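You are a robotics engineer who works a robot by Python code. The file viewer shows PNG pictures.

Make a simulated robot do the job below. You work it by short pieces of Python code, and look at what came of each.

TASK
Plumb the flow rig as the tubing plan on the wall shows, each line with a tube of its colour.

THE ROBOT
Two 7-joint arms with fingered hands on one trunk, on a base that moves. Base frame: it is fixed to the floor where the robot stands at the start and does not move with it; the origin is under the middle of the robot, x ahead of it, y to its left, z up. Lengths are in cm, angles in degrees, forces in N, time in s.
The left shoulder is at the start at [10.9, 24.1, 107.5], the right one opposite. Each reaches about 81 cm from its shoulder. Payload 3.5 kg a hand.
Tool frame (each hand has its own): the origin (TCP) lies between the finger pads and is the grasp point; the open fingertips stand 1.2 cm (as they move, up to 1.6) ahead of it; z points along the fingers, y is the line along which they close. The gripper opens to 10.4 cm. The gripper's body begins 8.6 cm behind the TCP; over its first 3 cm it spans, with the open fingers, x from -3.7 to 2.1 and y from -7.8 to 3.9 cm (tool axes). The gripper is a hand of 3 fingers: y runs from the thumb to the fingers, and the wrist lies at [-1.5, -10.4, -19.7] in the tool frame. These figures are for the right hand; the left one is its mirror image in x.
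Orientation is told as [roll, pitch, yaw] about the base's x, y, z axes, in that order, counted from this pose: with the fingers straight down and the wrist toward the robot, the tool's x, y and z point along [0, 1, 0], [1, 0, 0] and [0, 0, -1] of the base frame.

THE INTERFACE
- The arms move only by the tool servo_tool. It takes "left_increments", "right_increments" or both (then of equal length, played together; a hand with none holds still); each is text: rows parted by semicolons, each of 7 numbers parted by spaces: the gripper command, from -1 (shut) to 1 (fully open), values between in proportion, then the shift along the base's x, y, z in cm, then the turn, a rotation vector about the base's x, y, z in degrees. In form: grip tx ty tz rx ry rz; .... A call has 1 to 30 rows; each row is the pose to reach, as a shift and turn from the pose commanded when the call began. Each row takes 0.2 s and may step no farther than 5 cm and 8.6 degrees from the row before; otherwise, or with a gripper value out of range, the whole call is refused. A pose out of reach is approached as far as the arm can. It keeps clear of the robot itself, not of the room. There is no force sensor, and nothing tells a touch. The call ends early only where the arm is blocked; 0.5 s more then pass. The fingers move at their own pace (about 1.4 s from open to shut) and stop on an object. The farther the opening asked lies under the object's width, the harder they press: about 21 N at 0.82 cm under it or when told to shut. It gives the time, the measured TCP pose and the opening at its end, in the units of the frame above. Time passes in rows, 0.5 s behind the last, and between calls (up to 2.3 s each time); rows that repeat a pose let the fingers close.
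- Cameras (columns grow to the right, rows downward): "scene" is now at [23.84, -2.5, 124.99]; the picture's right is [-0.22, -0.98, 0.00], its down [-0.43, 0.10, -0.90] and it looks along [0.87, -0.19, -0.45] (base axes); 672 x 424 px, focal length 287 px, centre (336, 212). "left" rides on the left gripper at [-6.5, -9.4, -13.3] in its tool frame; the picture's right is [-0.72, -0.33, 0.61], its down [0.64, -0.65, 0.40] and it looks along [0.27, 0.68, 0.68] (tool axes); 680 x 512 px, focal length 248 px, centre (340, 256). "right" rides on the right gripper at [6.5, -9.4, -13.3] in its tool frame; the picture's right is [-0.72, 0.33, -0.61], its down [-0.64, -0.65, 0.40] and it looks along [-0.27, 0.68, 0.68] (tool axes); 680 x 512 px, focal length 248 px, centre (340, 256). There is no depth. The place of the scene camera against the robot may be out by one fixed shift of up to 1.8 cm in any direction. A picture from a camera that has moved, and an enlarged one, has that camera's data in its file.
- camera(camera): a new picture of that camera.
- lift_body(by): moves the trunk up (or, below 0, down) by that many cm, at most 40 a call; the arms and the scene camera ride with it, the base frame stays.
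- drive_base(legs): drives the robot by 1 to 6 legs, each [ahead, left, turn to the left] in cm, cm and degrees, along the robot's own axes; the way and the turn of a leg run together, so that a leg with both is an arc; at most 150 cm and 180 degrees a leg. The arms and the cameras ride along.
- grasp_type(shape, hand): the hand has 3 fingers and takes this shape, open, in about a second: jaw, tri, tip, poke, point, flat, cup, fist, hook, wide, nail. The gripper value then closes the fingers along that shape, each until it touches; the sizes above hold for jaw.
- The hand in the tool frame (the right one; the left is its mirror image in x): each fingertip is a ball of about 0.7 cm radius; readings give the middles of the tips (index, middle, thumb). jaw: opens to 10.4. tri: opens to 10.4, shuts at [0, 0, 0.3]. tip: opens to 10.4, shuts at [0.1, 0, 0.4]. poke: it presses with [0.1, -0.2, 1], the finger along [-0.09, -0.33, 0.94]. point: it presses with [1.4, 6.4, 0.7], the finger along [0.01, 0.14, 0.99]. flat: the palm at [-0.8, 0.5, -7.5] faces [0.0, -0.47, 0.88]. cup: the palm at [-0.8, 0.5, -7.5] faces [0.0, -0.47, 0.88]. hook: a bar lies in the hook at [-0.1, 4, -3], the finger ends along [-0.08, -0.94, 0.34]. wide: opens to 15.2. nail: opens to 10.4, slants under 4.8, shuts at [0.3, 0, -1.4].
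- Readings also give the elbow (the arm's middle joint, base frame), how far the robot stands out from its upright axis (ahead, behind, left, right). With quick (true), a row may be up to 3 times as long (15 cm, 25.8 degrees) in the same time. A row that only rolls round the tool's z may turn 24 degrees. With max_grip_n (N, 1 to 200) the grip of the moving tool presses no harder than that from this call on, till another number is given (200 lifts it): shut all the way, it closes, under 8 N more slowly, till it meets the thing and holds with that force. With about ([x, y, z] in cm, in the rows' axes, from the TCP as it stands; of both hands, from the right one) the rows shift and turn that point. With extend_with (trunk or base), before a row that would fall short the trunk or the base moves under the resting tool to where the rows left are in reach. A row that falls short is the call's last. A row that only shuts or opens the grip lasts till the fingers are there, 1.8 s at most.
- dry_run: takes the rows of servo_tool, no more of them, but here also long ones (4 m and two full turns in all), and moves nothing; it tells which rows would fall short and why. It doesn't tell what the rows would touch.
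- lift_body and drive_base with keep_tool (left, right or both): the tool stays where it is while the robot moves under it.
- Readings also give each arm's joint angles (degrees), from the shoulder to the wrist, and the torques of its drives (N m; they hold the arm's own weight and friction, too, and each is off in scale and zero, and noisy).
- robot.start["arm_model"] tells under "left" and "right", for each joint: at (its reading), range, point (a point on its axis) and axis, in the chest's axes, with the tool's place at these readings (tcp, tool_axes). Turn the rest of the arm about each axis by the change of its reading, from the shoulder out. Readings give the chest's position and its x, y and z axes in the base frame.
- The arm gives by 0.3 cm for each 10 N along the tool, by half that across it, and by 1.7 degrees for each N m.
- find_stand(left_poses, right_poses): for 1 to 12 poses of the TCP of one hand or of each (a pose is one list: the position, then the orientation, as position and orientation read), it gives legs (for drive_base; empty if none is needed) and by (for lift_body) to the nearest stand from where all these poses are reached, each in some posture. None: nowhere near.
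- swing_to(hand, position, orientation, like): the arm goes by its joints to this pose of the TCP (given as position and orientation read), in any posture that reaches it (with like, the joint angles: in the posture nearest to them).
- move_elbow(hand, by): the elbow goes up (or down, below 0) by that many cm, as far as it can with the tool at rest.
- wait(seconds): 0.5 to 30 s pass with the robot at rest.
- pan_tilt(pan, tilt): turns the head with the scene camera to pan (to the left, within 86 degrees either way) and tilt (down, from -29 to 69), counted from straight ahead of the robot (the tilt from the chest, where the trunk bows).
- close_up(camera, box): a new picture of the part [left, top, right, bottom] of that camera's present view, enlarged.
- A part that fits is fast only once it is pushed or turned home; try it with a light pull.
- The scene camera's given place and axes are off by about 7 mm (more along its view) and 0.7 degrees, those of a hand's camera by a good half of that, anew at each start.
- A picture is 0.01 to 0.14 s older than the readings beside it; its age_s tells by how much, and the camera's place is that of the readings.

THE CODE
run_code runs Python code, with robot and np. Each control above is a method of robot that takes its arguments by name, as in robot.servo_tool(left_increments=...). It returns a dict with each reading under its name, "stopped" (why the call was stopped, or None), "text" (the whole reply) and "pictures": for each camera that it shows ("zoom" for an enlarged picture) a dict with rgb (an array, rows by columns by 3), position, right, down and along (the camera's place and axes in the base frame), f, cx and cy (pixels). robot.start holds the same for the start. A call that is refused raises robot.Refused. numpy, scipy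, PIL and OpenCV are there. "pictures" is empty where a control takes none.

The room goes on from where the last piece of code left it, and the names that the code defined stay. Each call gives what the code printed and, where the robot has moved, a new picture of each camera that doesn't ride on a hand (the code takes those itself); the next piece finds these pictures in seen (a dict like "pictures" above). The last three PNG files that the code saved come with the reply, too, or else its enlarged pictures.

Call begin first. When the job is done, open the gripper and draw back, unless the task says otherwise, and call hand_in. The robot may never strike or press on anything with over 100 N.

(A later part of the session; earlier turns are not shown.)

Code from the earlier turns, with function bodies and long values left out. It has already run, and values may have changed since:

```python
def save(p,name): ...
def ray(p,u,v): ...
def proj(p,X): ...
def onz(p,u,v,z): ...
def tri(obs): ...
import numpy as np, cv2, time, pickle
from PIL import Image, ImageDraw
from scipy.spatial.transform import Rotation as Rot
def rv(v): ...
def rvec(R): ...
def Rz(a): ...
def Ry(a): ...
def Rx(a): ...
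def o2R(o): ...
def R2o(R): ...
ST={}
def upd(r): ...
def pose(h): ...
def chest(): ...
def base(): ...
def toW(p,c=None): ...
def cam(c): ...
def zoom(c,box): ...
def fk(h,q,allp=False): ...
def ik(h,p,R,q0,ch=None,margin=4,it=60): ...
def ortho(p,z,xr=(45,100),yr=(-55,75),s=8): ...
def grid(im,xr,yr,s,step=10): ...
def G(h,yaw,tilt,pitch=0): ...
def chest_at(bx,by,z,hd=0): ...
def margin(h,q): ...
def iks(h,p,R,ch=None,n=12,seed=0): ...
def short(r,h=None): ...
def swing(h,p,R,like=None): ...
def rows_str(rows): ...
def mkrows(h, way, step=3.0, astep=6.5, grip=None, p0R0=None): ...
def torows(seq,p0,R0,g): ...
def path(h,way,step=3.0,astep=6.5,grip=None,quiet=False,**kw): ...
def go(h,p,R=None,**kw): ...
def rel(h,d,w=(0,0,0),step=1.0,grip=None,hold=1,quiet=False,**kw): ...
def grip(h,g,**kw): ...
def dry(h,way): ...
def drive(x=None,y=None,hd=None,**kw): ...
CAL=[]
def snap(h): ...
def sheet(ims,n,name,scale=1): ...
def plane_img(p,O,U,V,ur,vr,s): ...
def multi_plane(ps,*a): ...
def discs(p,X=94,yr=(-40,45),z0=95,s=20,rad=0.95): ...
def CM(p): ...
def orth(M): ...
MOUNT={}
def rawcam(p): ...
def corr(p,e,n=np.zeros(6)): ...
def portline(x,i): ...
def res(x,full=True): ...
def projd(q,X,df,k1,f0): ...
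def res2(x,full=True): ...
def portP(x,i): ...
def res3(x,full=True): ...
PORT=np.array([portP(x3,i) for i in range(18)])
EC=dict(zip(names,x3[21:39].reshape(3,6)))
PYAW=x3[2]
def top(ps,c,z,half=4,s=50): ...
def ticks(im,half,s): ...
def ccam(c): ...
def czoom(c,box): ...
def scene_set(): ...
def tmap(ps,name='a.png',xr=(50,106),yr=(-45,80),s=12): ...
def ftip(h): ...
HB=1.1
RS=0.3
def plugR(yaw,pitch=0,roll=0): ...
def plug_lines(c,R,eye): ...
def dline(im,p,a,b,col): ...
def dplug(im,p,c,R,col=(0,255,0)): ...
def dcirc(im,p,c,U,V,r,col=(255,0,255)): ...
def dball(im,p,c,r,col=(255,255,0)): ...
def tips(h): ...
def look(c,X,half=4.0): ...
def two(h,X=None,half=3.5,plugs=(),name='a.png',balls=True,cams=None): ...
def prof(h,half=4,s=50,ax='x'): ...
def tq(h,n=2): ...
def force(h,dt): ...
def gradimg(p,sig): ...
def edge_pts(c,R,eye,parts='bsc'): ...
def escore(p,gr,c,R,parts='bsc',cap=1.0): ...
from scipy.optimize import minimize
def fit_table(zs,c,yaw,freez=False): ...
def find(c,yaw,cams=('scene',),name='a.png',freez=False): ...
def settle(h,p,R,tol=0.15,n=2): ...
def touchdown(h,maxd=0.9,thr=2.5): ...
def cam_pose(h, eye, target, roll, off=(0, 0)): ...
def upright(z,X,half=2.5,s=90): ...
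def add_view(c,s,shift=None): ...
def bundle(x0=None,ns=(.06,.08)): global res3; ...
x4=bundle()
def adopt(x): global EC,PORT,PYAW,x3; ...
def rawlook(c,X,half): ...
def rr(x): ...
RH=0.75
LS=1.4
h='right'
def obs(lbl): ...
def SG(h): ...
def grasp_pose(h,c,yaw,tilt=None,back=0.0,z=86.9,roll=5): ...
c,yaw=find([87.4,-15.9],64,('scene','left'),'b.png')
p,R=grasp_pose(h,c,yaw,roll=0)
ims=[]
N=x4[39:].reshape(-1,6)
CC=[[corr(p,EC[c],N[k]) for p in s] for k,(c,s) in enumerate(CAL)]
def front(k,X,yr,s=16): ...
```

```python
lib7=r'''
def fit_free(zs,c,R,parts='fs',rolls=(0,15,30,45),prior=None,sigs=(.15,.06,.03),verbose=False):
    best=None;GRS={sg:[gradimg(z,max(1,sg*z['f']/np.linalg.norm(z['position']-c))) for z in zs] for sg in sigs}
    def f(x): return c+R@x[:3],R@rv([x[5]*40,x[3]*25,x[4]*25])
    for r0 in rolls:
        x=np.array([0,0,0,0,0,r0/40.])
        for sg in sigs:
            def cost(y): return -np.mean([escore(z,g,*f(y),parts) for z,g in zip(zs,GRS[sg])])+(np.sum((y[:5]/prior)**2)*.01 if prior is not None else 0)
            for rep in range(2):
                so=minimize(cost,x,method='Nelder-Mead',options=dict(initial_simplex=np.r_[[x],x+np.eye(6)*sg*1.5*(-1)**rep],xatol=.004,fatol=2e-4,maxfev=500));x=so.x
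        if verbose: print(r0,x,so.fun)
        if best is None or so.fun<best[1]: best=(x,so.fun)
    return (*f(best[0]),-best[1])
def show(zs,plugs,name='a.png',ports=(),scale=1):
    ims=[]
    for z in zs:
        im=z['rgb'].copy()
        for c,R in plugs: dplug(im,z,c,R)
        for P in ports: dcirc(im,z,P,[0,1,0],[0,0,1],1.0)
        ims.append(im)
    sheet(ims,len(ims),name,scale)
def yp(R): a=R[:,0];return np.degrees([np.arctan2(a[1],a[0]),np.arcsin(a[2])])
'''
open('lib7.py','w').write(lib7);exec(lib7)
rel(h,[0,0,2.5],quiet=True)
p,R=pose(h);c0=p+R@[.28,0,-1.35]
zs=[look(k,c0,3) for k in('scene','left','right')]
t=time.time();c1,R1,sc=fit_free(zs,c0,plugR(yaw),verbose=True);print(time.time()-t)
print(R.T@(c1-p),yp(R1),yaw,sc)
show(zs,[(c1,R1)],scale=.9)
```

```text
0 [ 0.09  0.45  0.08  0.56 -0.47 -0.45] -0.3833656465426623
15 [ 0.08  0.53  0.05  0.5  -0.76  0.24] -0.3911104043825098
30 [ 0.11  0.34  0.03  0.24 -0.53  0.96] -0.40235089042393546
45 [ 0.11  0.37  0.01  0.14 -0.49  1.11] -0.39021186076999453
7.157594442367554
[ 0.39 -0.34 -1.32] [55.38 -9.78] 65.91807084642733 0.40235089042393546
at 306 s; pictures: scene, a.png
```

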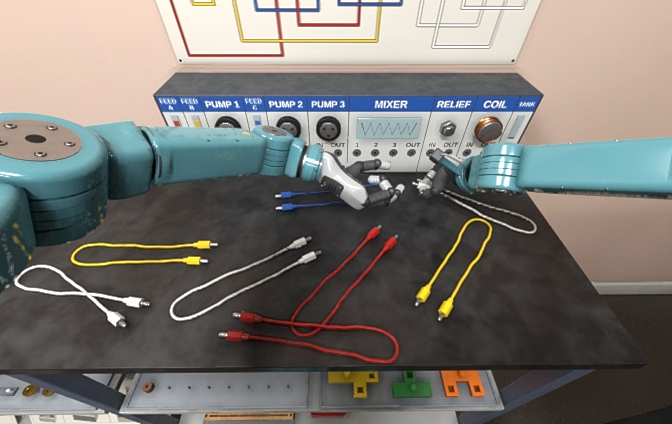

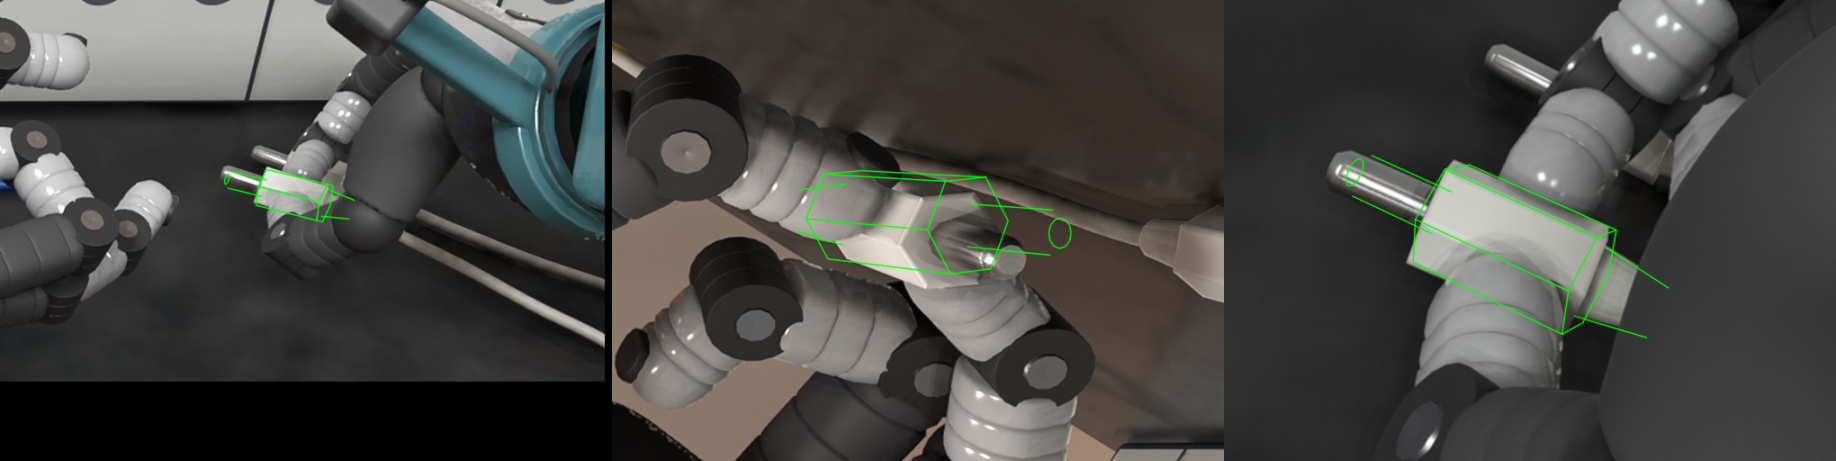

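```python
lib8=r'''
_V=np.array([[0,RH*np.cos(k*np.pi/3),RH*np.sin(k*np.pi/3)] for k in range(6)]);_X=np.array([1.,0,0])
_FN=(_V+np.roll(_V,-1,0))/2
def _model():
    A=[];D=[];F1=[];F2=[]
    for k in range(6):
        for t in (np.arange(8)+.5)/8: A.append(_V[k]+(2*t-1)*HB*_X);D.append(_X);F1.append(k);F2.append((k-1)%6)
        for s,fi in((1,6),(-1,7)):
            for t in (.2,.5,.8): A.append(_V[k]+t*(_V[(k+1)%6]-_V[k])+s*HB*_X);D.append((_V[(k+1)%6]-_V[k])/RH);F1.append(k);F2.append(fi)
    return np.array(A),np.array(D),np.array(F1),np.array(F2)
_M=_model()
def hyp_points(c,R,eye):
    e=np.einsum('nji,nj->ni',R,eye-c);n_=len(c)
    vis=np.c_[e@_FN.T>(_FN**2).sum(1),e[:,0]>HB,e[:,0]<-HB]
    v1,v2=vis[:,_M[2]],vis[:,_M[3]];W=np.where(v1!=v2,1.,np.where(v1&v2,.6,0.))
    n=np.cross(_X,e);n/=np.linalg.norm(n,axis=1)[:,None];m=np.cross(n,_X);eu=e/np.linalg.norm(e,axis=1)[:,None]
    A=[np.broadcast_to(_M[0],(n_,)+_M[0].shape)];D=[np.broadcast_to(_M[1],(n_,)+_M[1].shape)];Ws=[W]
    hide=np.maximum(0,-eu[:,0])/np.sqrt(1-eu[:,0]**2+1e-6)*.6
    for s in(-1,1):
        for t in np.linspace(.15,LS-.2,7):
            A.append(((HB+t)*_X+s*RS*n)[:,None]);D.append(np.broadcast_to(_X,(n_,1,3)));Ws.append((1.3*(t>hide))[:,None])
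    sg=np.where(eu[:,0]>0,-1,1)[:,None]
    for a in(-.7,-.25,.25,.7):
        A.append(((HB+LS)*_X+.2*(sg*m*np.cos(a)+n*np.sin(a)))[:,None]);D.append((-sg*m*np.sin(a)*np.abs(eu[:,:1])+n*np.cos(a))[:,None]);Ws.append(np.full((n_,1),1.5))
    A=np.concatenate(A,1);D=np.concatenate(D,1)
    return c[:,None]+np.einsum('nij,nkj->nki',R,A),np.einsum('nij,nkj->nki',R,D),np.concatenate(Ws,1)
def hyp_score(z,gr,c,R,occ=(),cap=.5):
    A,D,W=hyp_points(c,R,z['position']);u=proj(z,A);d=proj(z,A+.01*D)-u;d/=np.linalg.norm(d,axis=2)[...,None]+1e-9
    u=(u-.5).astype(np.float32)
    gx=cv2.remap(gr[0],u[...,0],u[...,1],cv2.INTER_LINEAR);gy=cv2.remap(gr[1],u[...,0],u[...,1],cv2.INTER_LINEAR)
    gn=np.linalg.norm(gx*d[...,1:]-gy*d[...,:1],axis=2);gt=np.linalg.norm(gx*d[...,:1]+gy*d[...,1:],axis=2)
    g=np.maximum(gn-1.5*gt,0);s=g/(g+cap)
    V=A-z['position'];L=np.linalg.norm(V,axis=2);V=V/L[...,None]
    for o,r in occ:
        oo=o-z['position'];t=V@oo;d2=oo@oo-t*t;W=W*~((d2<r*r)&(t-np.sqrt(np.maximum(r*r-d2,0))<L-.1))
    return (s*W).sum(1)/(W.sum(1)+8)
def fit_cem(zs,c,R,sd,occ=(),wts=None,n=1500,seed=0,runs=3,pri=None):
    sd=np.array(sd,float);rs=np.random.RandomState(seed);sigs=(.08,.08,.05,.05,.05,.03,.03,.03,.02,.02,.02,.02)
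    GRS={sg:[gradimg(z,max(1,sg*z['f']/np.linalg.norm(z['position']-c))) for z in zs] for sg in set(sigs)}
    wts=np.ones(len(zs)) if wts is None else np.array(wts,float);res=[]
    def f(X): return c+X[:,:3]@R.T,R@Rot.from_euler('ZYX',X[:,3:]*[1,-1,1],degrees=True).as_matrix()
    for run in range(runs):
        mu=np.zeros(6);mu[5]=run*60/runs;C=np.diag(sd**2)
        for it,sg in enumerate(sigs):
            X=rs.multivariate_normal(mu,C,n if it<3 else n//3);cc,RR=f(X)
            s=sum(w*hyp_score(z,g,cc,RR,occ) for z,g,w in zip(zs,GRS[sg],wts))/wts.sum()-.006*((X[:,:5]/sd[:5])**2).sum(1)
            if pri is not None: s=s-pri(cc,RR)
            o=np.argsort(-s)[:30];E=X[o];mu=E.mean(0);C=.75*np.cov(E.T)+.25*C*.6
        res.append((s[o[0]],mu))
    res.sort(key=lambda r:-r[0]);cc,RR=f(res[0][1][None])
    return cc[0],RR[0],res
def hand_occ(h):
    p,R=pose(h);f=np.array(ST[h+'_fingertips']);sx=np.array([SG(h),1,1]);O=[]
    if ST[h+'_shape']=='nail':
        for k in range(4): O.append((f[2]+np.array([0,-.75,-.15])*k,.8));O.append((f[0]+np.array([0,.65,0])*k,.66))
        O+=[(np.array([.2,-4.1,-3.5])*sx,1.05),(np.array([.1,-4.2,-5.5])*sx,1.5),(np.array([.1,-4.,-7.5])*sx,2.)]
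    else:
        for k in range(4): O.append((f[2]+np.array([0,-.35,-.65])*k,.8));O.append((f[0]+np.array([0,.35,-.6])*k,.66))
        O+=[(np.array([0,-3.3,-3.5])*sx,1.05),(np.array([0,-3.8,-5.5])*sx,1.5),(np.array([0,-4.,-7.5])*sx,2.)]
    return [(p+R@o,r) for o,r in O]
'''
open('lib8.py','w').write(lib8);exec(lib8)
for sub in([2],[0,2],[0,1,2]):
    t=time.time();c1,R1,rs_=fit_cem([zs[i] for i in sub],c0+R@[0,-.15,0],plugR(yaw),[.3,.15,.2,7,10,15],hand_occ(h))
    print(sub,round(time.time()-t,1),R.T@(c1-p),yp(R1));[print('   ',round(s,3),m) for s,m in rs_]
show(zs,[(c1,R1)],scale=.9)
```

```text
[2] 4.5 [ 0.44 -0.26 -1.17] [68.77  8.39]
    0.504 [ 0.22  0.11 -0.08  2.86  8.39 39.29]
    0.504 [  0.22   0.11  -0.08   2.83   8.38 -20.58]
    0.504 [ 0.22  0.11 -0.08  2.86  8.39 39.44]
[0, 2] 5.4 [ 0.47 -0.32 -1.25] [66.44  5.18]
    0.519 [  0.21   0.17   0.01   0.53   5.18 -21.97]
    0.518 [ 0.21  0.16  0.    0.52  5.2  38.01]
    0.517 [ 0.22  0.11 -0.07  2.88  8.29 38.49]
[0, 1, 2] 8.1 [ 0.5  -0.36 -1.34] [65.79  5.24]
    0.416 [ 0.2   0.21  0.1  -0.13  5.24 37.65]
    0.413 [  0.2    0.21   0.09  -0.01   5.24 -22.18]
    0.412 [ 0.2   0.21  0.08  0.15  5.5  37.58]
at 306 s; pictures: a.png
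```

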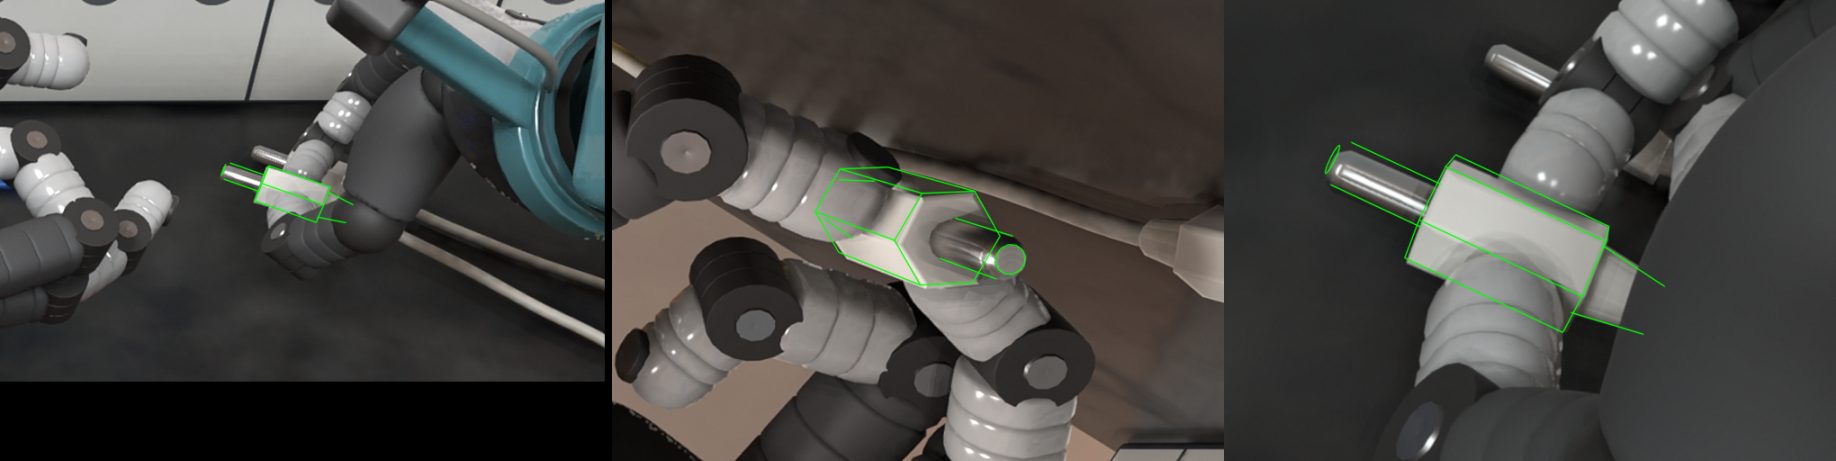

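```python
INH={}
INH['right']=(R.T@(c1-p),R.T@R1)
rel('left',[-6,10,6],step=2,quiet=True)
pL,RL=pose('left')
print(dry('left',[(np.array([62,14,106.]),Rz(-30)@RL)]))
go('left',[62,14,106],Rz(-30)@RL)
f=ccam('left');save(f,'a.png');print(f['position'],f['along'],f['right'])
```

```text
every row is in reach
left fingertips at the last pose, as now bent (base frame): [[61.0, -3.4, 105.0], [64.7, 0.7, 107.2], [65.4, -4.8, 107.0]]
left p [ 61.87  13.98 106.06] w 3.76 q [ 116.   45. -125.   95.   -1.   78.  -37.] elb [ 51.  49. 123.]
["left joints allow a turn about the tool's z of: [100.0, -230.0]"]
  err 0.14 cm 0.1 deg
[ 73.13  25.93 104.22] [-0.76 -0.65 -0.04] [ 0.55 -0.61 -0.58]
at 310 s; pictures: scene, a.png
```

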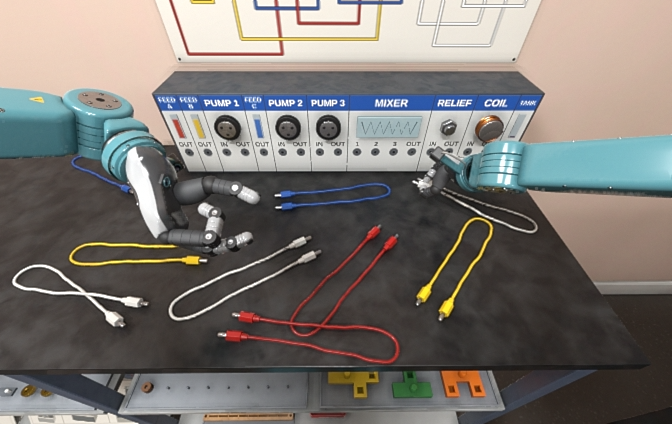

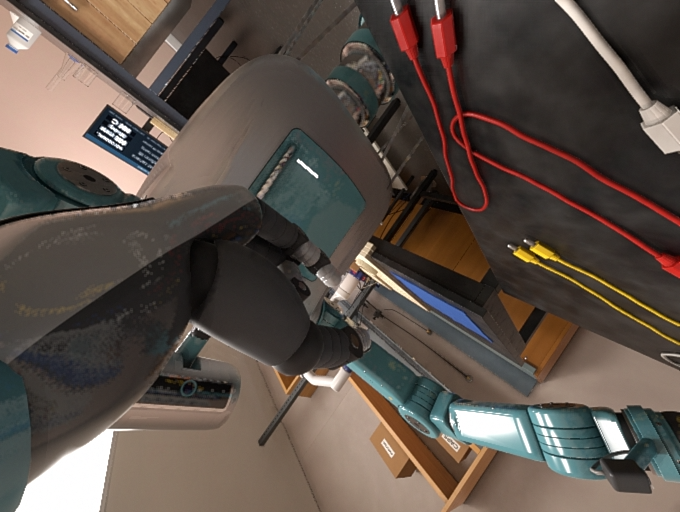

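```python
def ins_pose(h,i,gap,roll=25,off=(0,0)):
    # tool pose with the held plug on the port's axis, its stem tip `gap` short of the panel
    cin,Rin=INH[h];a=Rin[:,0];A=Rz(PYAW)[:,0]
    R=Rz(PYAW)@Rx(roll*SG(h))@G(h,0,30)
    b=R@a;w=np.cross(b,A);R=rv(np.degrees(np.arcsin(np.linalg.norm(w)))*w/(np.linalg.norm(w)+1e-12))@R
    c=PORT[i]-A*(gap+LS+HB)+[0,off[0],off[1]]
    return c-R@cin,R
def best_ik(h,p,R,ch,q0=None):
    out=[]
    for q in ([q0] if q0 is not None else [])+[[90,45,-100,80,30,-60,120],[75,10,-60,60,0,-80,120],[110,30,-120,60,60,-60,100]]:
        q,e,P=ik(h,p,R,q,ch)
        if e<.1: out.append((q,P))
    return out
for roll in(25,40):
 p,R=ins_pose('right',12,-1.4,roll);print(roll,p,'wrist',p+R@[-1.5,-10.4,-19.7],'cam',p+R@MOUNT['right'][0])
 for b in((23,10,114,0),(23,10,114,15),(23,0,114,15),(23,0,114,30),(23,-8,114,30),(23,0,118,30)):
    ch=chest_at(*b);print(b,[(q.round().astype(int).tolist(),int(P[3][2])) for q,P in best_ik('right',p,R,ch)[:2]])
```

```text
25 [ 95.6  -14.32  90.64] wrist [ 85.96 -12.37 110.69] cam [ 95.9  -12.05 108.03]
(23, 10, 114, 0) [([96, 25, -84, 55, 62, -80, 134], 111), ([78, 15, -39, 55, 24, -94, 119], 103)]
(23, 10, 114, 15) [([94, 55, -84, 80, 62, -83, 144], 111), ([63, 41, -28, 80, 30, -103, 125], 100)]
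(23, 0, 114, 15) [([93, 42, -82, 77, 60, -89, 152], 110), ([67, 28, -32, 77, 23, -107, 131], 100)]
(23, 0, 114, 30) [([91, 70, -83, 95, 62, -88, 158], 111), ([49, 52, -18, 95, 34, -110, 138], 99)]
(23, -8, 114, 30) [([91, 57, -81, 91, 60, -94, 164], 110), ([62, 46, -35, 91, 36, -110, 149], 101)]
(23, 0, 118, 30) [([85, 67, -84, 90, 60, -83, 159], 114), ([45, 50, -21, 90, 32, -103, 139], 102)]
40 [ 95.6  -13.95  90.76] wrist [ 86.02 -17.26 110.66] cam [ 95.95 -16.26 108.14]
(23, 10, 114, 0) [([94, 29, -81, 55, 74, -73, 130], 110), ([76, 18, -31, 55, 34, -91, 118], 103)]
(23, 10, 114, 15) [([92, 60, -82, 78, 75, -73, 140], 111), ([59, 43, -20, 78, 42, -97, 125], 100)]
(23, 0, 114, 15) [([91, 48, -80, 79, 69, -78, 151], 110), ([63, 30, -24, 79, 34, -101, 133], 99)]
(23, 0, 114, 30) [([89, 76, -81, 95, 72, -74, 156], 112), ([41, 54, -7, 95, 46, -101, 140], 99)]
(23, -8, 114, 30) [([88, 65, -78, 94, 68, -80, 164], 110), ([50, 42, -14, 94, 36, -107, 144], 97)]
(23, 0, 118, 30) [([83, 73, -83, 91, 70, -69, 156], 114), ([38, 53, -11, 91, 45, -94, 140], 102)]
at 310 s; pictures: none, as the robot has not moved
```

```python
h='right'
print(chest()[0])
r=upd(robot.lift_body(by=-3,keep_tool='both'));short(r)
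r=drive(23,8,0,keep_tool='both');short(r);print(chest()[0])
p,R=ins_pose(h,12,6)
path(h,[(p,R)],step=1.5,astep=4)
pO,RO=cam_pose('left',np.array([85,20,98.]),PORT[12]+[0,0,3],150,(30,0))
print(pO,dry('left',[(pO+[-4,0,3],RO),(pO,RO)]))
```

```text
[ 26.71   5.01 118.03]
left p [ 61.89  13.95 106.08] w 3.76 q [ 120.   47. -124.   98.   -1.   78.  -34.] elb [ 51.  49. 122.]
right p [ 87.37 -15.69  88.47] w 0.72 q [ 109.   42. -123.   90.   46.  -33.  115.] elb [ 54. -38. 117.]
base [23.    8.01 -0.2 ] None
left p [ 61.89  13.91 105.84] w 3.76 q [ 120.   46. -123.  103.   -0.   72.  -33.] elb [ 53.  52. 121.]
right p [ 87.29 -15.84  88.55] w 0.72 q [ 109.   47. -123.   94.   45.  -33.  114.] elb [ 53. -37. 117.]
[ 29.1    7.79 115.47]
right p [ 88.11 -14.33  90.56] w 0.68 q [ 107.   32. -110.   81.   73.  -73.  156.] elb [ 58. -30. 118.]
["right joints allow a turn about the tool's z of: [80.0, -210.0]"]
  err 0.14 cm 0.3 deg
[ 84.81   3.46 103.83] every row is in reach
left fingertips at the last pose, as now bent (base frame): [[80.4, -21.6, 103.3], [80.4, -15.8, 104.1], [84.7, -19.3, 104.8]]
at 317 s; pictures: scene
```

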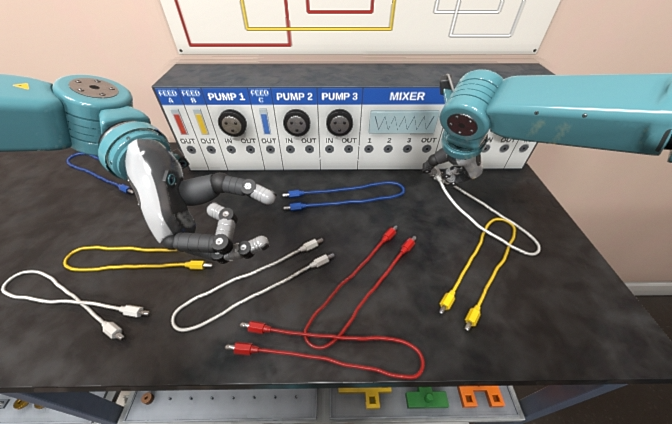

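```python
path('left',[(pO+[-4,0,3],RO),(pO,RO)],quiet=True)
def inhand(h):
    p,R=pose(h);return p+R@INH[h][0],R@INH[h][1]
c0,R0_=inhand(h)
zs=[look(k,(c0+PORT[12])/2,6) for k in('scene','left','right')]
show(zs,[(c0,R0_)],ports=[PORT[12]],scale=.9)
f=look('left',c0+[0,0,8],16);Image.fromarray(upright(f,c0+[2,0,7],18,25)).save('b.png')
```

```text
left p [ 84.41   3.15 103.96] w 3.76 q [  96.   28. -104.   76.   20.   38.  -45.] elb [ 59.  43. 113.]
["left joints allow a turn about the tool's z of: [230.0, -220.0]"]
  err 0.52 cm 0.3 deg
at 319 s; pictures: scene, a.png, b.png
```

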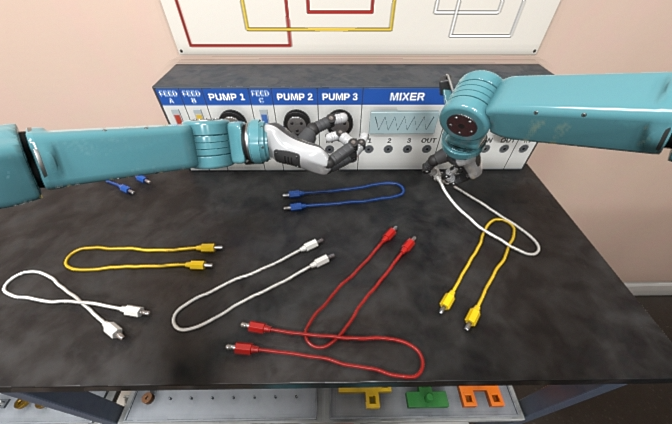

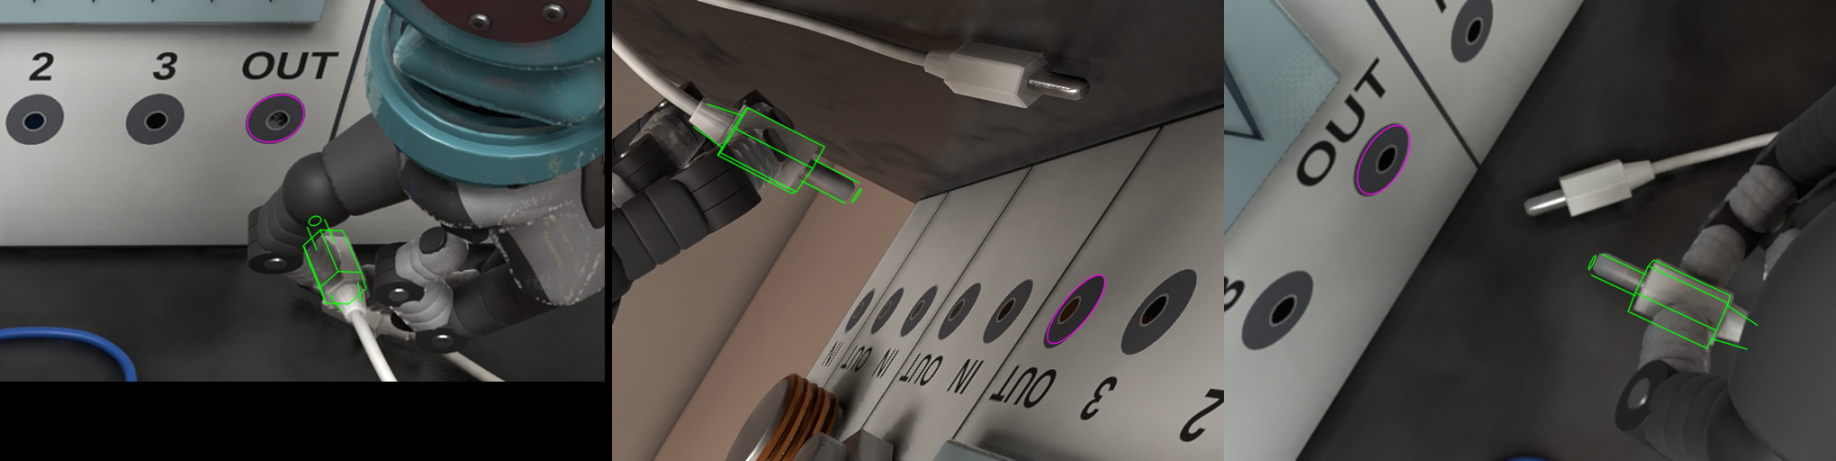

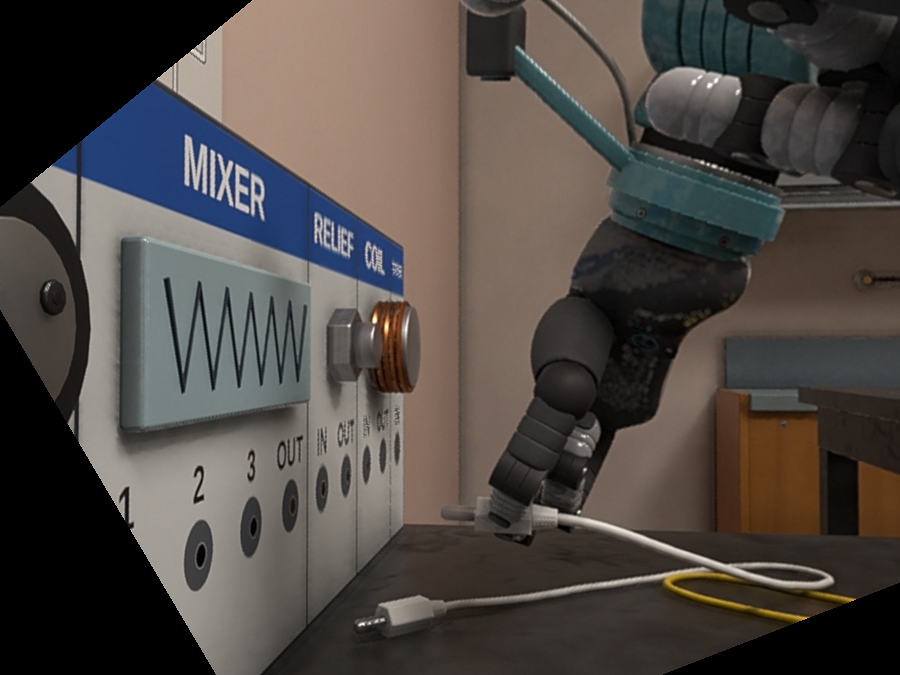

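```python
lib9=r'''
def ring(z,P,rad=1.0,s=50,search=.45):
    half=2.2;A=Rz(PYAW);im,ok=plane_img(z,P,-A[:,1],[0,0,-1],(-half,half),(-half,half),s)
    g=cv2.GaussianBlur(np.log(cv2.cvtColor(im,cv2.COLOR_RGB2GRAY).astype(np.float32)+10),(0,0),1.5)
    an=np.linspace(0,2*np.pi,72,endpoint=False);cs,sn=np.cos(an),np.sin(an)
    def sc(C,w):
        def smp(r): return cv2.remap(g,((C[:,:1]+half+r*cs)*s-.5).astype(np.float32),((C[:,1:]+half+r*sn)*s-.5).astype(np.float32),cv2.INTER_LINEAR)
        d=smp(rad+w)-smp(rad-w);return np.clip(d,0,1.2).mean(1)
    c=np.zeros(2)
    for st,n,w in((.05,int(search/.05),.08),(.008,8,.025)):
        Gd=np.stack(np.meshgrid(np.arange(-n,n+1),np.arange(-n,n+1)),-1).reshape(-1,2)*st+c;v=sc(Gd,w);c=Gd[v.argmax()]
    q=sc(c[None],.08)[0]
    if not ok[int(half*s)-55:int(half*s)+55,int(half*s)-55:int(half*s)+55].all(): q=0
    return P-A[:,1]*c[0]-np.array([0,0,c[1]]),q
def anchor(z,idx,qmin=.45,verbose=True):
    A=np.eye(3)*.02;b=np.zeros(3);used=[]
    for i in idx:
        if not 0<=i<18: continue
        d=PORT[i]-z['position'];d/=np.linalg.norm(d)
        if d[0]<.12: continue
        Q,q=ring(z,PORT[i],search=min(1.,.3/d[0]))
        if q<qmin: continue
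        M=np.eye(3)-np.outer(d,d);A+=M;b+=M@(PORT[i]-Q);used.append(i)
    sh=np.linalg.solve(A,b);z=dict(z);z['position']=z['position']+sh
    if verbose: print(' anchor',z['cam'],used,sh)
    z['shift']=sh;z['used']=used
    return z
def ins_state(c,R,i):
    A=Rz(PYAW);t=A.T@(c+R[:,0]*(HB+LS)-PORT[i]);return t,yp(A.T@R)
def measure(h,i,cams,sd=(.15,.12,.12,3,3,8),name='a.png',update=True,runs=1):
    c0,R0=inhand(h);zs=[];za=[]
    for k in cams:
        tip=c0+R0[:,0]*2.5
        w=look(k,PORT[i],7);w=anchor(w,[i-1,i,i+1,i+2*SG(h)] if k=='scene' else [i-1,i,i+1])
        z=look(k,c0+R0[:,0]*.8,3.2);z['position']=z['position']+w['shift'];zs.append(z)
    p,R=pose(h);own=[z for z in zs if z['cam']==h]
    if own:
        dp=own[0]['position']-(p+R@mount_p(h));c0=c0+dp;p=p+dp
    occ=[(o+(p-pose(h)[0]),r) for o,r in hand_occ(h)]
    c,Rp,rs=fit_cem(zs,c0,R0,sd,occ,runs=runs)
    t,ang=ins_state(c,Rp,i);print('tip',t,'ang',ang,'score %.2f'%rs[0][0],'inhand',R.T@(c-p),'moved',rs[0][1])
    if update: INH[h]=(R.T@(c-p),R.T@Rp)
    show(zs,[(c,Rp)],name,ports=[PORT[i]],scale=.75 if len(zs)>2 else 1)
    return t,ang
def mount_p(h): return MOUNT[h][0]+MOUNT[h][1]@EC[h][:3]
'''
open('lib9.py','w').write(lib9);exec(lib9)
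t,ang=measure(h,12,('scene','left','right'),name='a.png')
for cs in(('right',),('scene','right')): measure(h,12,cs,name='b.png',update=False)
```

```text
anchor scene [11, 12] [ 0.04 -0.03 -0.02]
 anchor left [11, 12, 13] [ 0.    0.04 -0.08]
 anchor right [11, 12, 13] [-0.05 -0.04 -0.02]
tip [-6.25 -0.01 -0.12] ang [0.74 1.49] score 0.43 inhand [ 0.5  -0.21 -1.36] moved [-0.01 -0.1   0.11  1.33  0.11  1.06]
 anchor right [11, 12, 13] [-0.05 -0.04 -0.02]
tip [-6.23 -0.    0.01] ang [0.81 4.5 ] score 0.56 inhand [ 0.51 -0.22 -1.35] moved [ 0.02  0.   -0.01  2.74  1.26  2.6 ]
 anchor scene [11, 12] [-0.01 -0.01 -0.04]
 anchor right [11, 12, 13] [-0.05 -0.04 -0.02]
tip [-6.23 -0.02 -0.13] ang [0.96 2.78] score 0.46 inhand [ 0.49 -0.17 -1.3 ] moved [ 0.01 -0.07 -0.02  1.26  0.37 -0.24]
at 319 s; pictures: a.png, b.png
```

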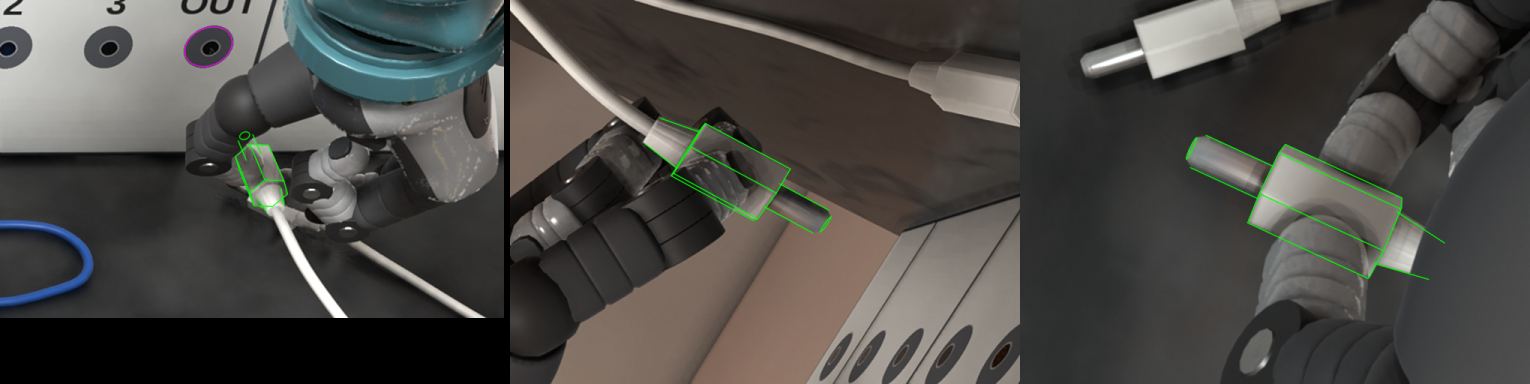

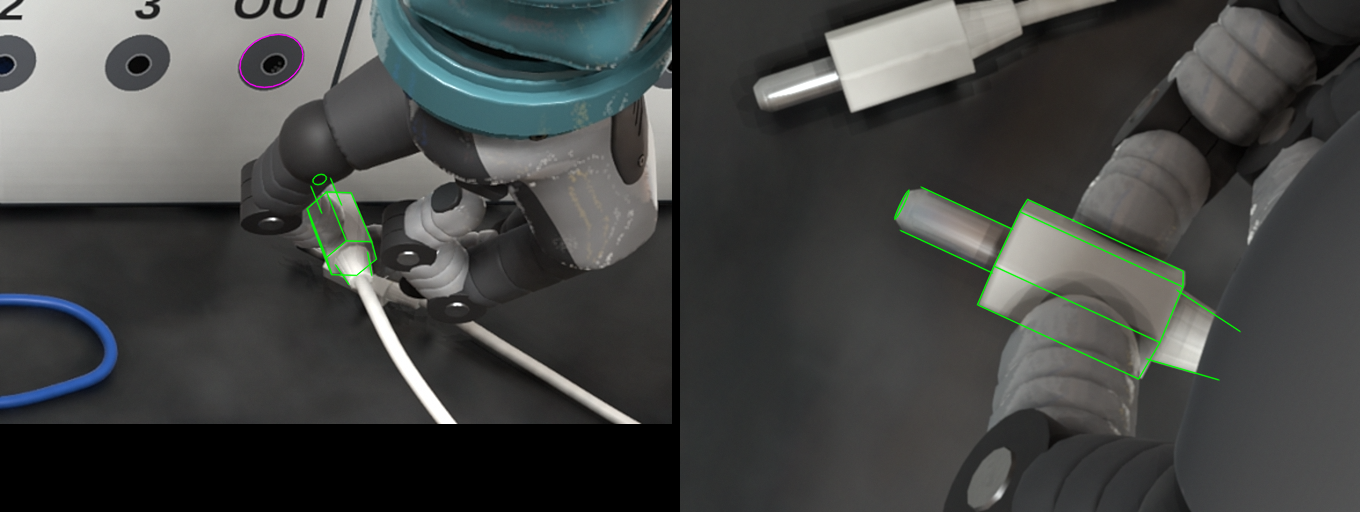

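```python
def correct(h,t,ang,gap,gain=1.0,step=1.0):
    A=Rz(PYAW);c,Rp=inhand(h);tip=c+Rp[:,0]*(HB+LS);p,R=pose(h)
    w=A@np.array([0,ang[1],-ang[0]])*gain;d=A@(np.array([-gap,0,0])-t)
    d=d+(rv(w)-np.eye(3))@(p-tip)
    rel(h,d,w,step=step,quiet=True,hold=2)
correct(h,t,ang,0.6)
t,ang=measure(h,12,('scene','left','right'),name='a.png')
f=look('left',PORT[12]+[0,0,8],16);Image.fromarray(upright(f,PORT[12]+[-3,0,7],18,25)).save('b.png')
```

```text
anchor scene [11] [ 0.02 -0.02  0.04]
 anchor left [11, 12, 13] [ 0.05 -0.08 -0.08]
 anchor right [] [0. 0. 0.]
tip [-0.73  0.1  -0.  ] ang [-0.97 -0.52] score 0.40 inhand [ 0.54 -0.29 -1.4 ] moved [ 0.02  0.09 -0.   -0.92  0.21  2.95]
at 321 s; pictures: scene, a.png, b.png
```

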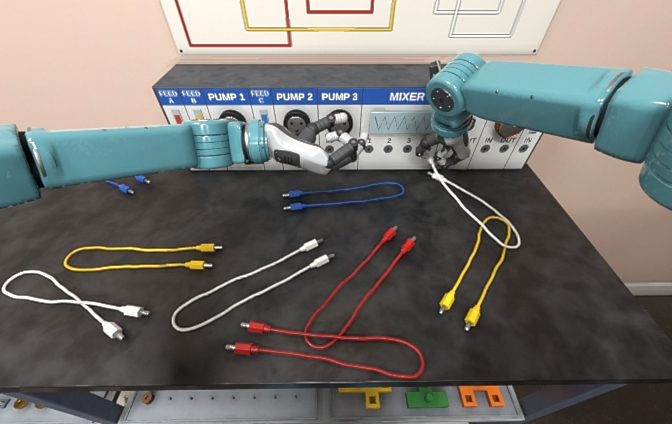

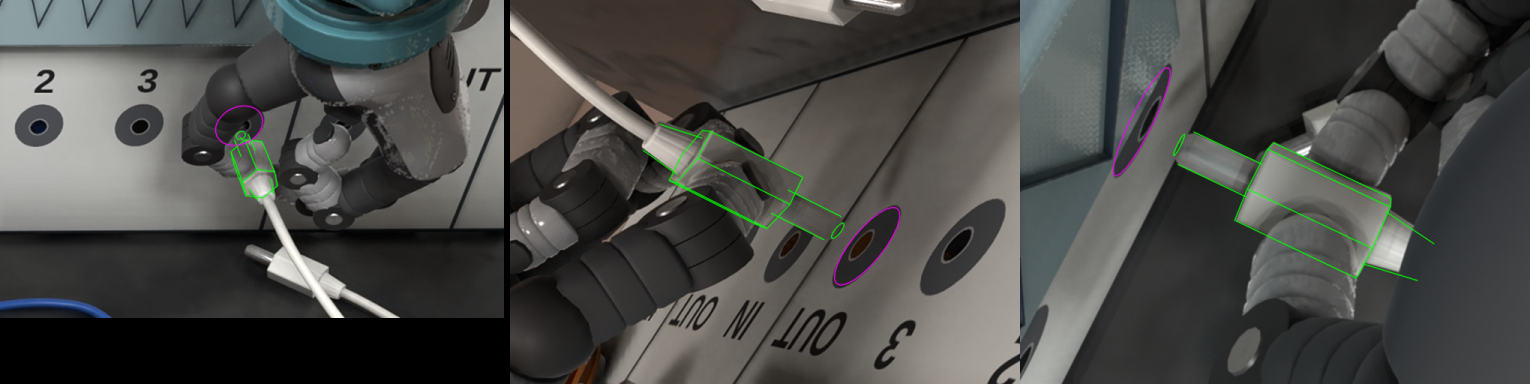

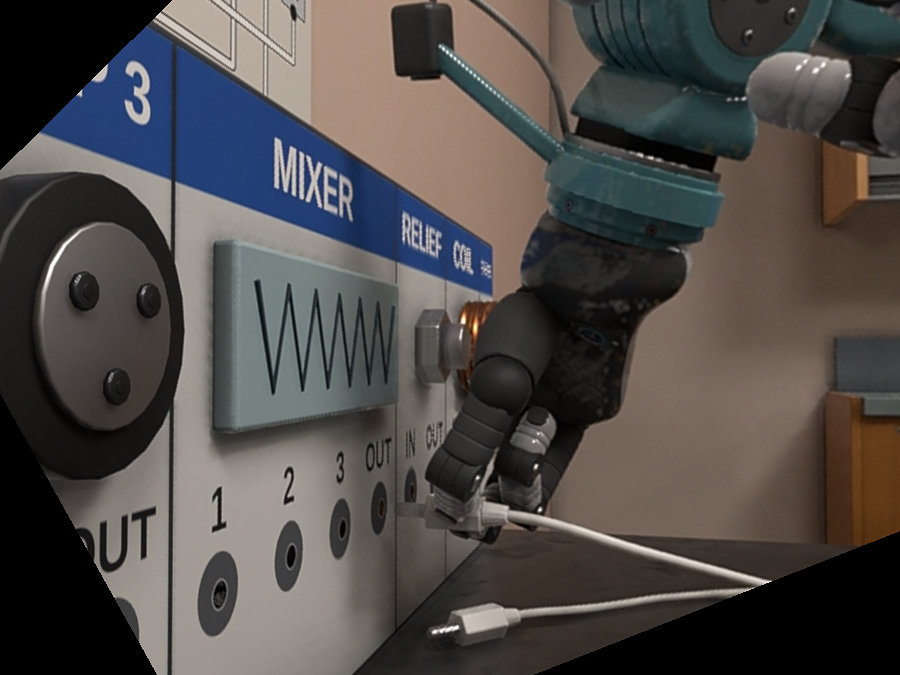

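```python
A=Rz(PYAW)[:,0]
rel(h,A*.3+[0,-.08,0],quiet=True,hold=2)
t0=tq(h,4);x=-.43;ims=[];p0=pose(h)[0]
for k in range(12):
    rel(h,A*.2,quiet=True);x+=.2;F=force(h,tq(h,2)-t0)
    print('%.2f'%x,pose(h)[0]-p0,F,ST[h+'_width'],ST[h+'_fingertips'][0],ST[h+'_fingertips'][2])
    ims.append(upright(look('left',PORT[12]-A,4),PORT[12]-A*1.3,3,60))
    if F[0]<-12 or x>1.6: break
sheet(ims,4,'a.png')
```

```text
-0.23 [ 0.24  0.01 -0.02] [ 0.18 -0.21  0.09] 0.68 [0.36, 1.0, -1.31] [0.27, -1.29, -1.59]
-0.03 [ 0.36 -0.23 -0.02] [ 0.13 -0.06 -0.01] 0.68 [0.36, 1.0, -1.31] [0.27, -1.29, -1.59]
0.17 [ 0.64 -0.24  0.09] [-1.45  0.7   0.03] 0.68 [0.36, 1.0, -1.31] [0.27, -1.29, -1.59]
0.37 [ 0.8  -0.11  0.13] [-0.57  0.44  0.07] 0.65 [0.36, 1.0, -1.31] [0.18, -1.3, -1.6]
0.57 [ 0.83 -0.14  0.09] [-2.27  1.    0.72] 0.66 [0.28, 0.9, -1.36] [0.18, -1.3, -1.6]
0.77 [ 1.17 -0.2   0.12] [-3.09  1.62  0.84] 0.63 [0.28, 0.9, -1.36] [0.18, -1.3, -1.6]
0.97 [1.29 0.01 0.12] [-5.81  0.69  0.34] 0.63 [0.28, 0.9, -1.36] [0.18, -1.3, -1.6]
1.17 [ 1.51 -0.18  0.1 ] [-7.94  0.96  0.24] 0.63 [0.28, 0.9, -1.36] [0.18, -1.3, -1.6]
1.37 [ 1.59 -0.17  0.03] [-9.91  0.74 -0.06] 0.65 [0.28, 0.9, -1.36] [0.18, -1.3, -1.6]
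1.57 [ 1.94  0.01 -0.07] [-7.4   0.53  0.1 ] 0.65 [0.28, 0.9, -1.36] [0.18, -1.3, -1.6]
1.77 [ 1.98 -0.17  0.11] [-8.13  0.71 -0.08] 0.65 [0.28, 0.9, -1.36] [0.18, -1.3, -1.6]
at 335 s; pictures: scene, a.png
```

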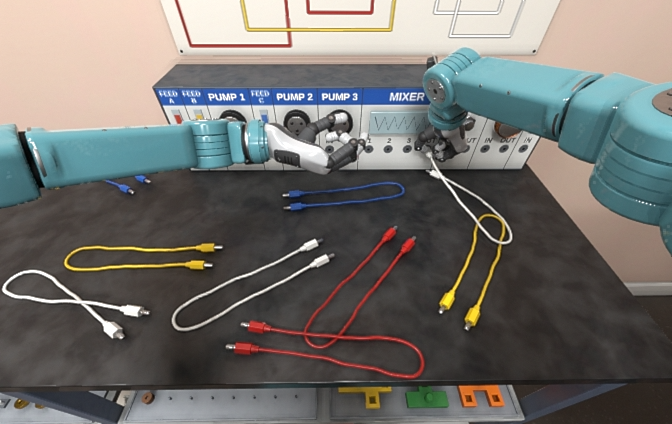

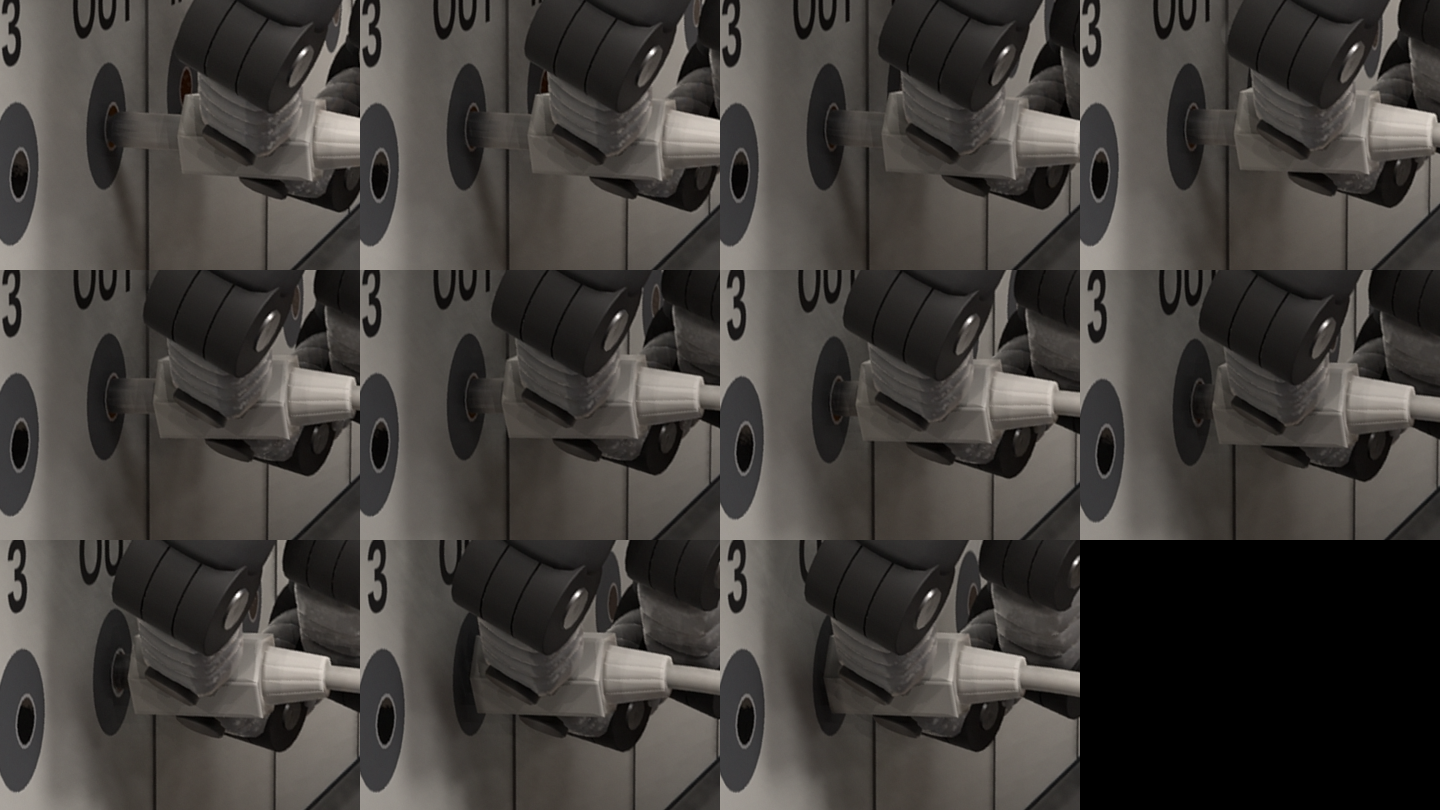

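```python
def logstep(d):
    rel(h,A*d,quiet=True);F=force(h,tq(h,2)-t0);print('%.2f'%d,pose(h)[0]-p0,F,ST[h+'_width']);return F
ims=[]
logstep(.15);ims.append(upright(look('left',PORT[12]-A,4),PORT[12]-A*1.3,3,60))
for k in range(7):
    F=logstep(-.15)
    if F[0]>4: break
ims.append(upright(look('left',PORT[12]-A,4),PORT[12]-A*1.3,3,60))
logstep(.2)
grip(h,-0.55,quiet=True,max_grip_n=200);upd(robot.wait(seconds=.5));print(ST[h+'_width'])
ims.append(upright(look('left',PORT[12]-A,4),PORT[12]-A*1.3,3,60))
R=pose(h)[1];rel(h,-R[:,2]*3-A*.5,step=.6,quiet=True);rel(h,[-5,0,3],quiet=True)
ims.append(upright(look('left',PORT[12]-A,4),PORT[12]-A*1.3,3,60))
sheet(ims,4,'a.png')
```

```text
0.15 [ 2.02 -0.17  0.11] [-12.3    0.64  -1.13] 0.65
-0.15 [ 2.01 -0.17  0.11] [-10.55   1.73  -1.85] 0.61
-0.15 [ 1.97 -0.16  0.1 ] [-7.63  0.44 -1.66] 0.6
-0.15 [ 1.91 -0.06  0.1 ] [-4.75  1.15 -1.88] 0.59
-0.15 [ 1.92 -0.15  0.09] [-1.21  1.97 -2.57] 0.58
-0.15 [ 1.81 -0.16 -0.02] [ 1.06  2.34 -0.67] 0.61
-0.15 [ 1.76 -0.16 -0.02] [ 4.25  2.68 -1.18] 0.61
0.20 [ 1.79 -0.15  0.  ] [-0.51  1.41 -1.88] 0.61
2.33
at 349 s; pictures: scene, a.png
```

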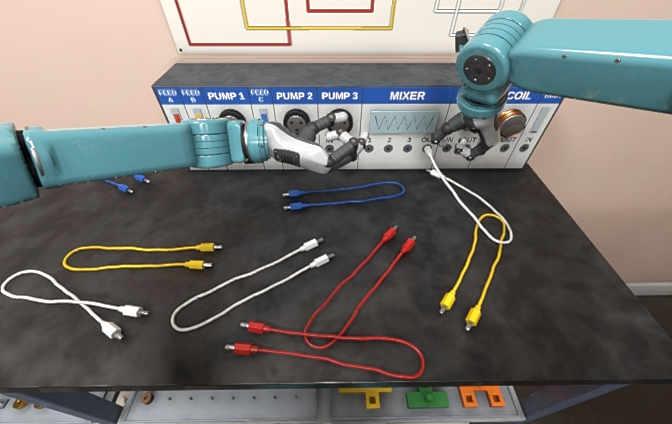

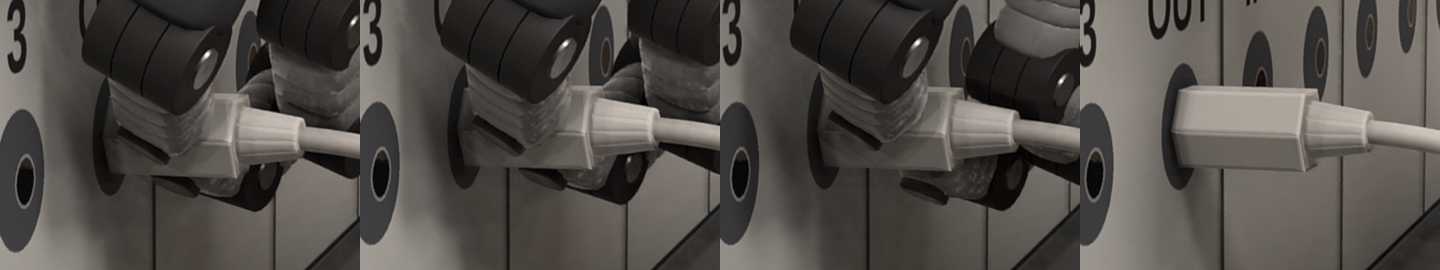

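```python
DONE={12:'W1'}
go('right',[78,-30,108],G('right',45,25),quiet=True)
go('left',[66,25,112],quiet=True)
def scene_set():
    ps=[ccam('scene')]
    for u in (0,221,442):
        for v in (110,255): ps.append(czoom('scene',[u,v,u+230,v+150]))
    return ps
SS=scene_set();tmap(SS)
z=look('right',[92,-17,88],7);save(z,'b.png')
```

```text
at 353 s; pictures: scene, a.png, b.png
```

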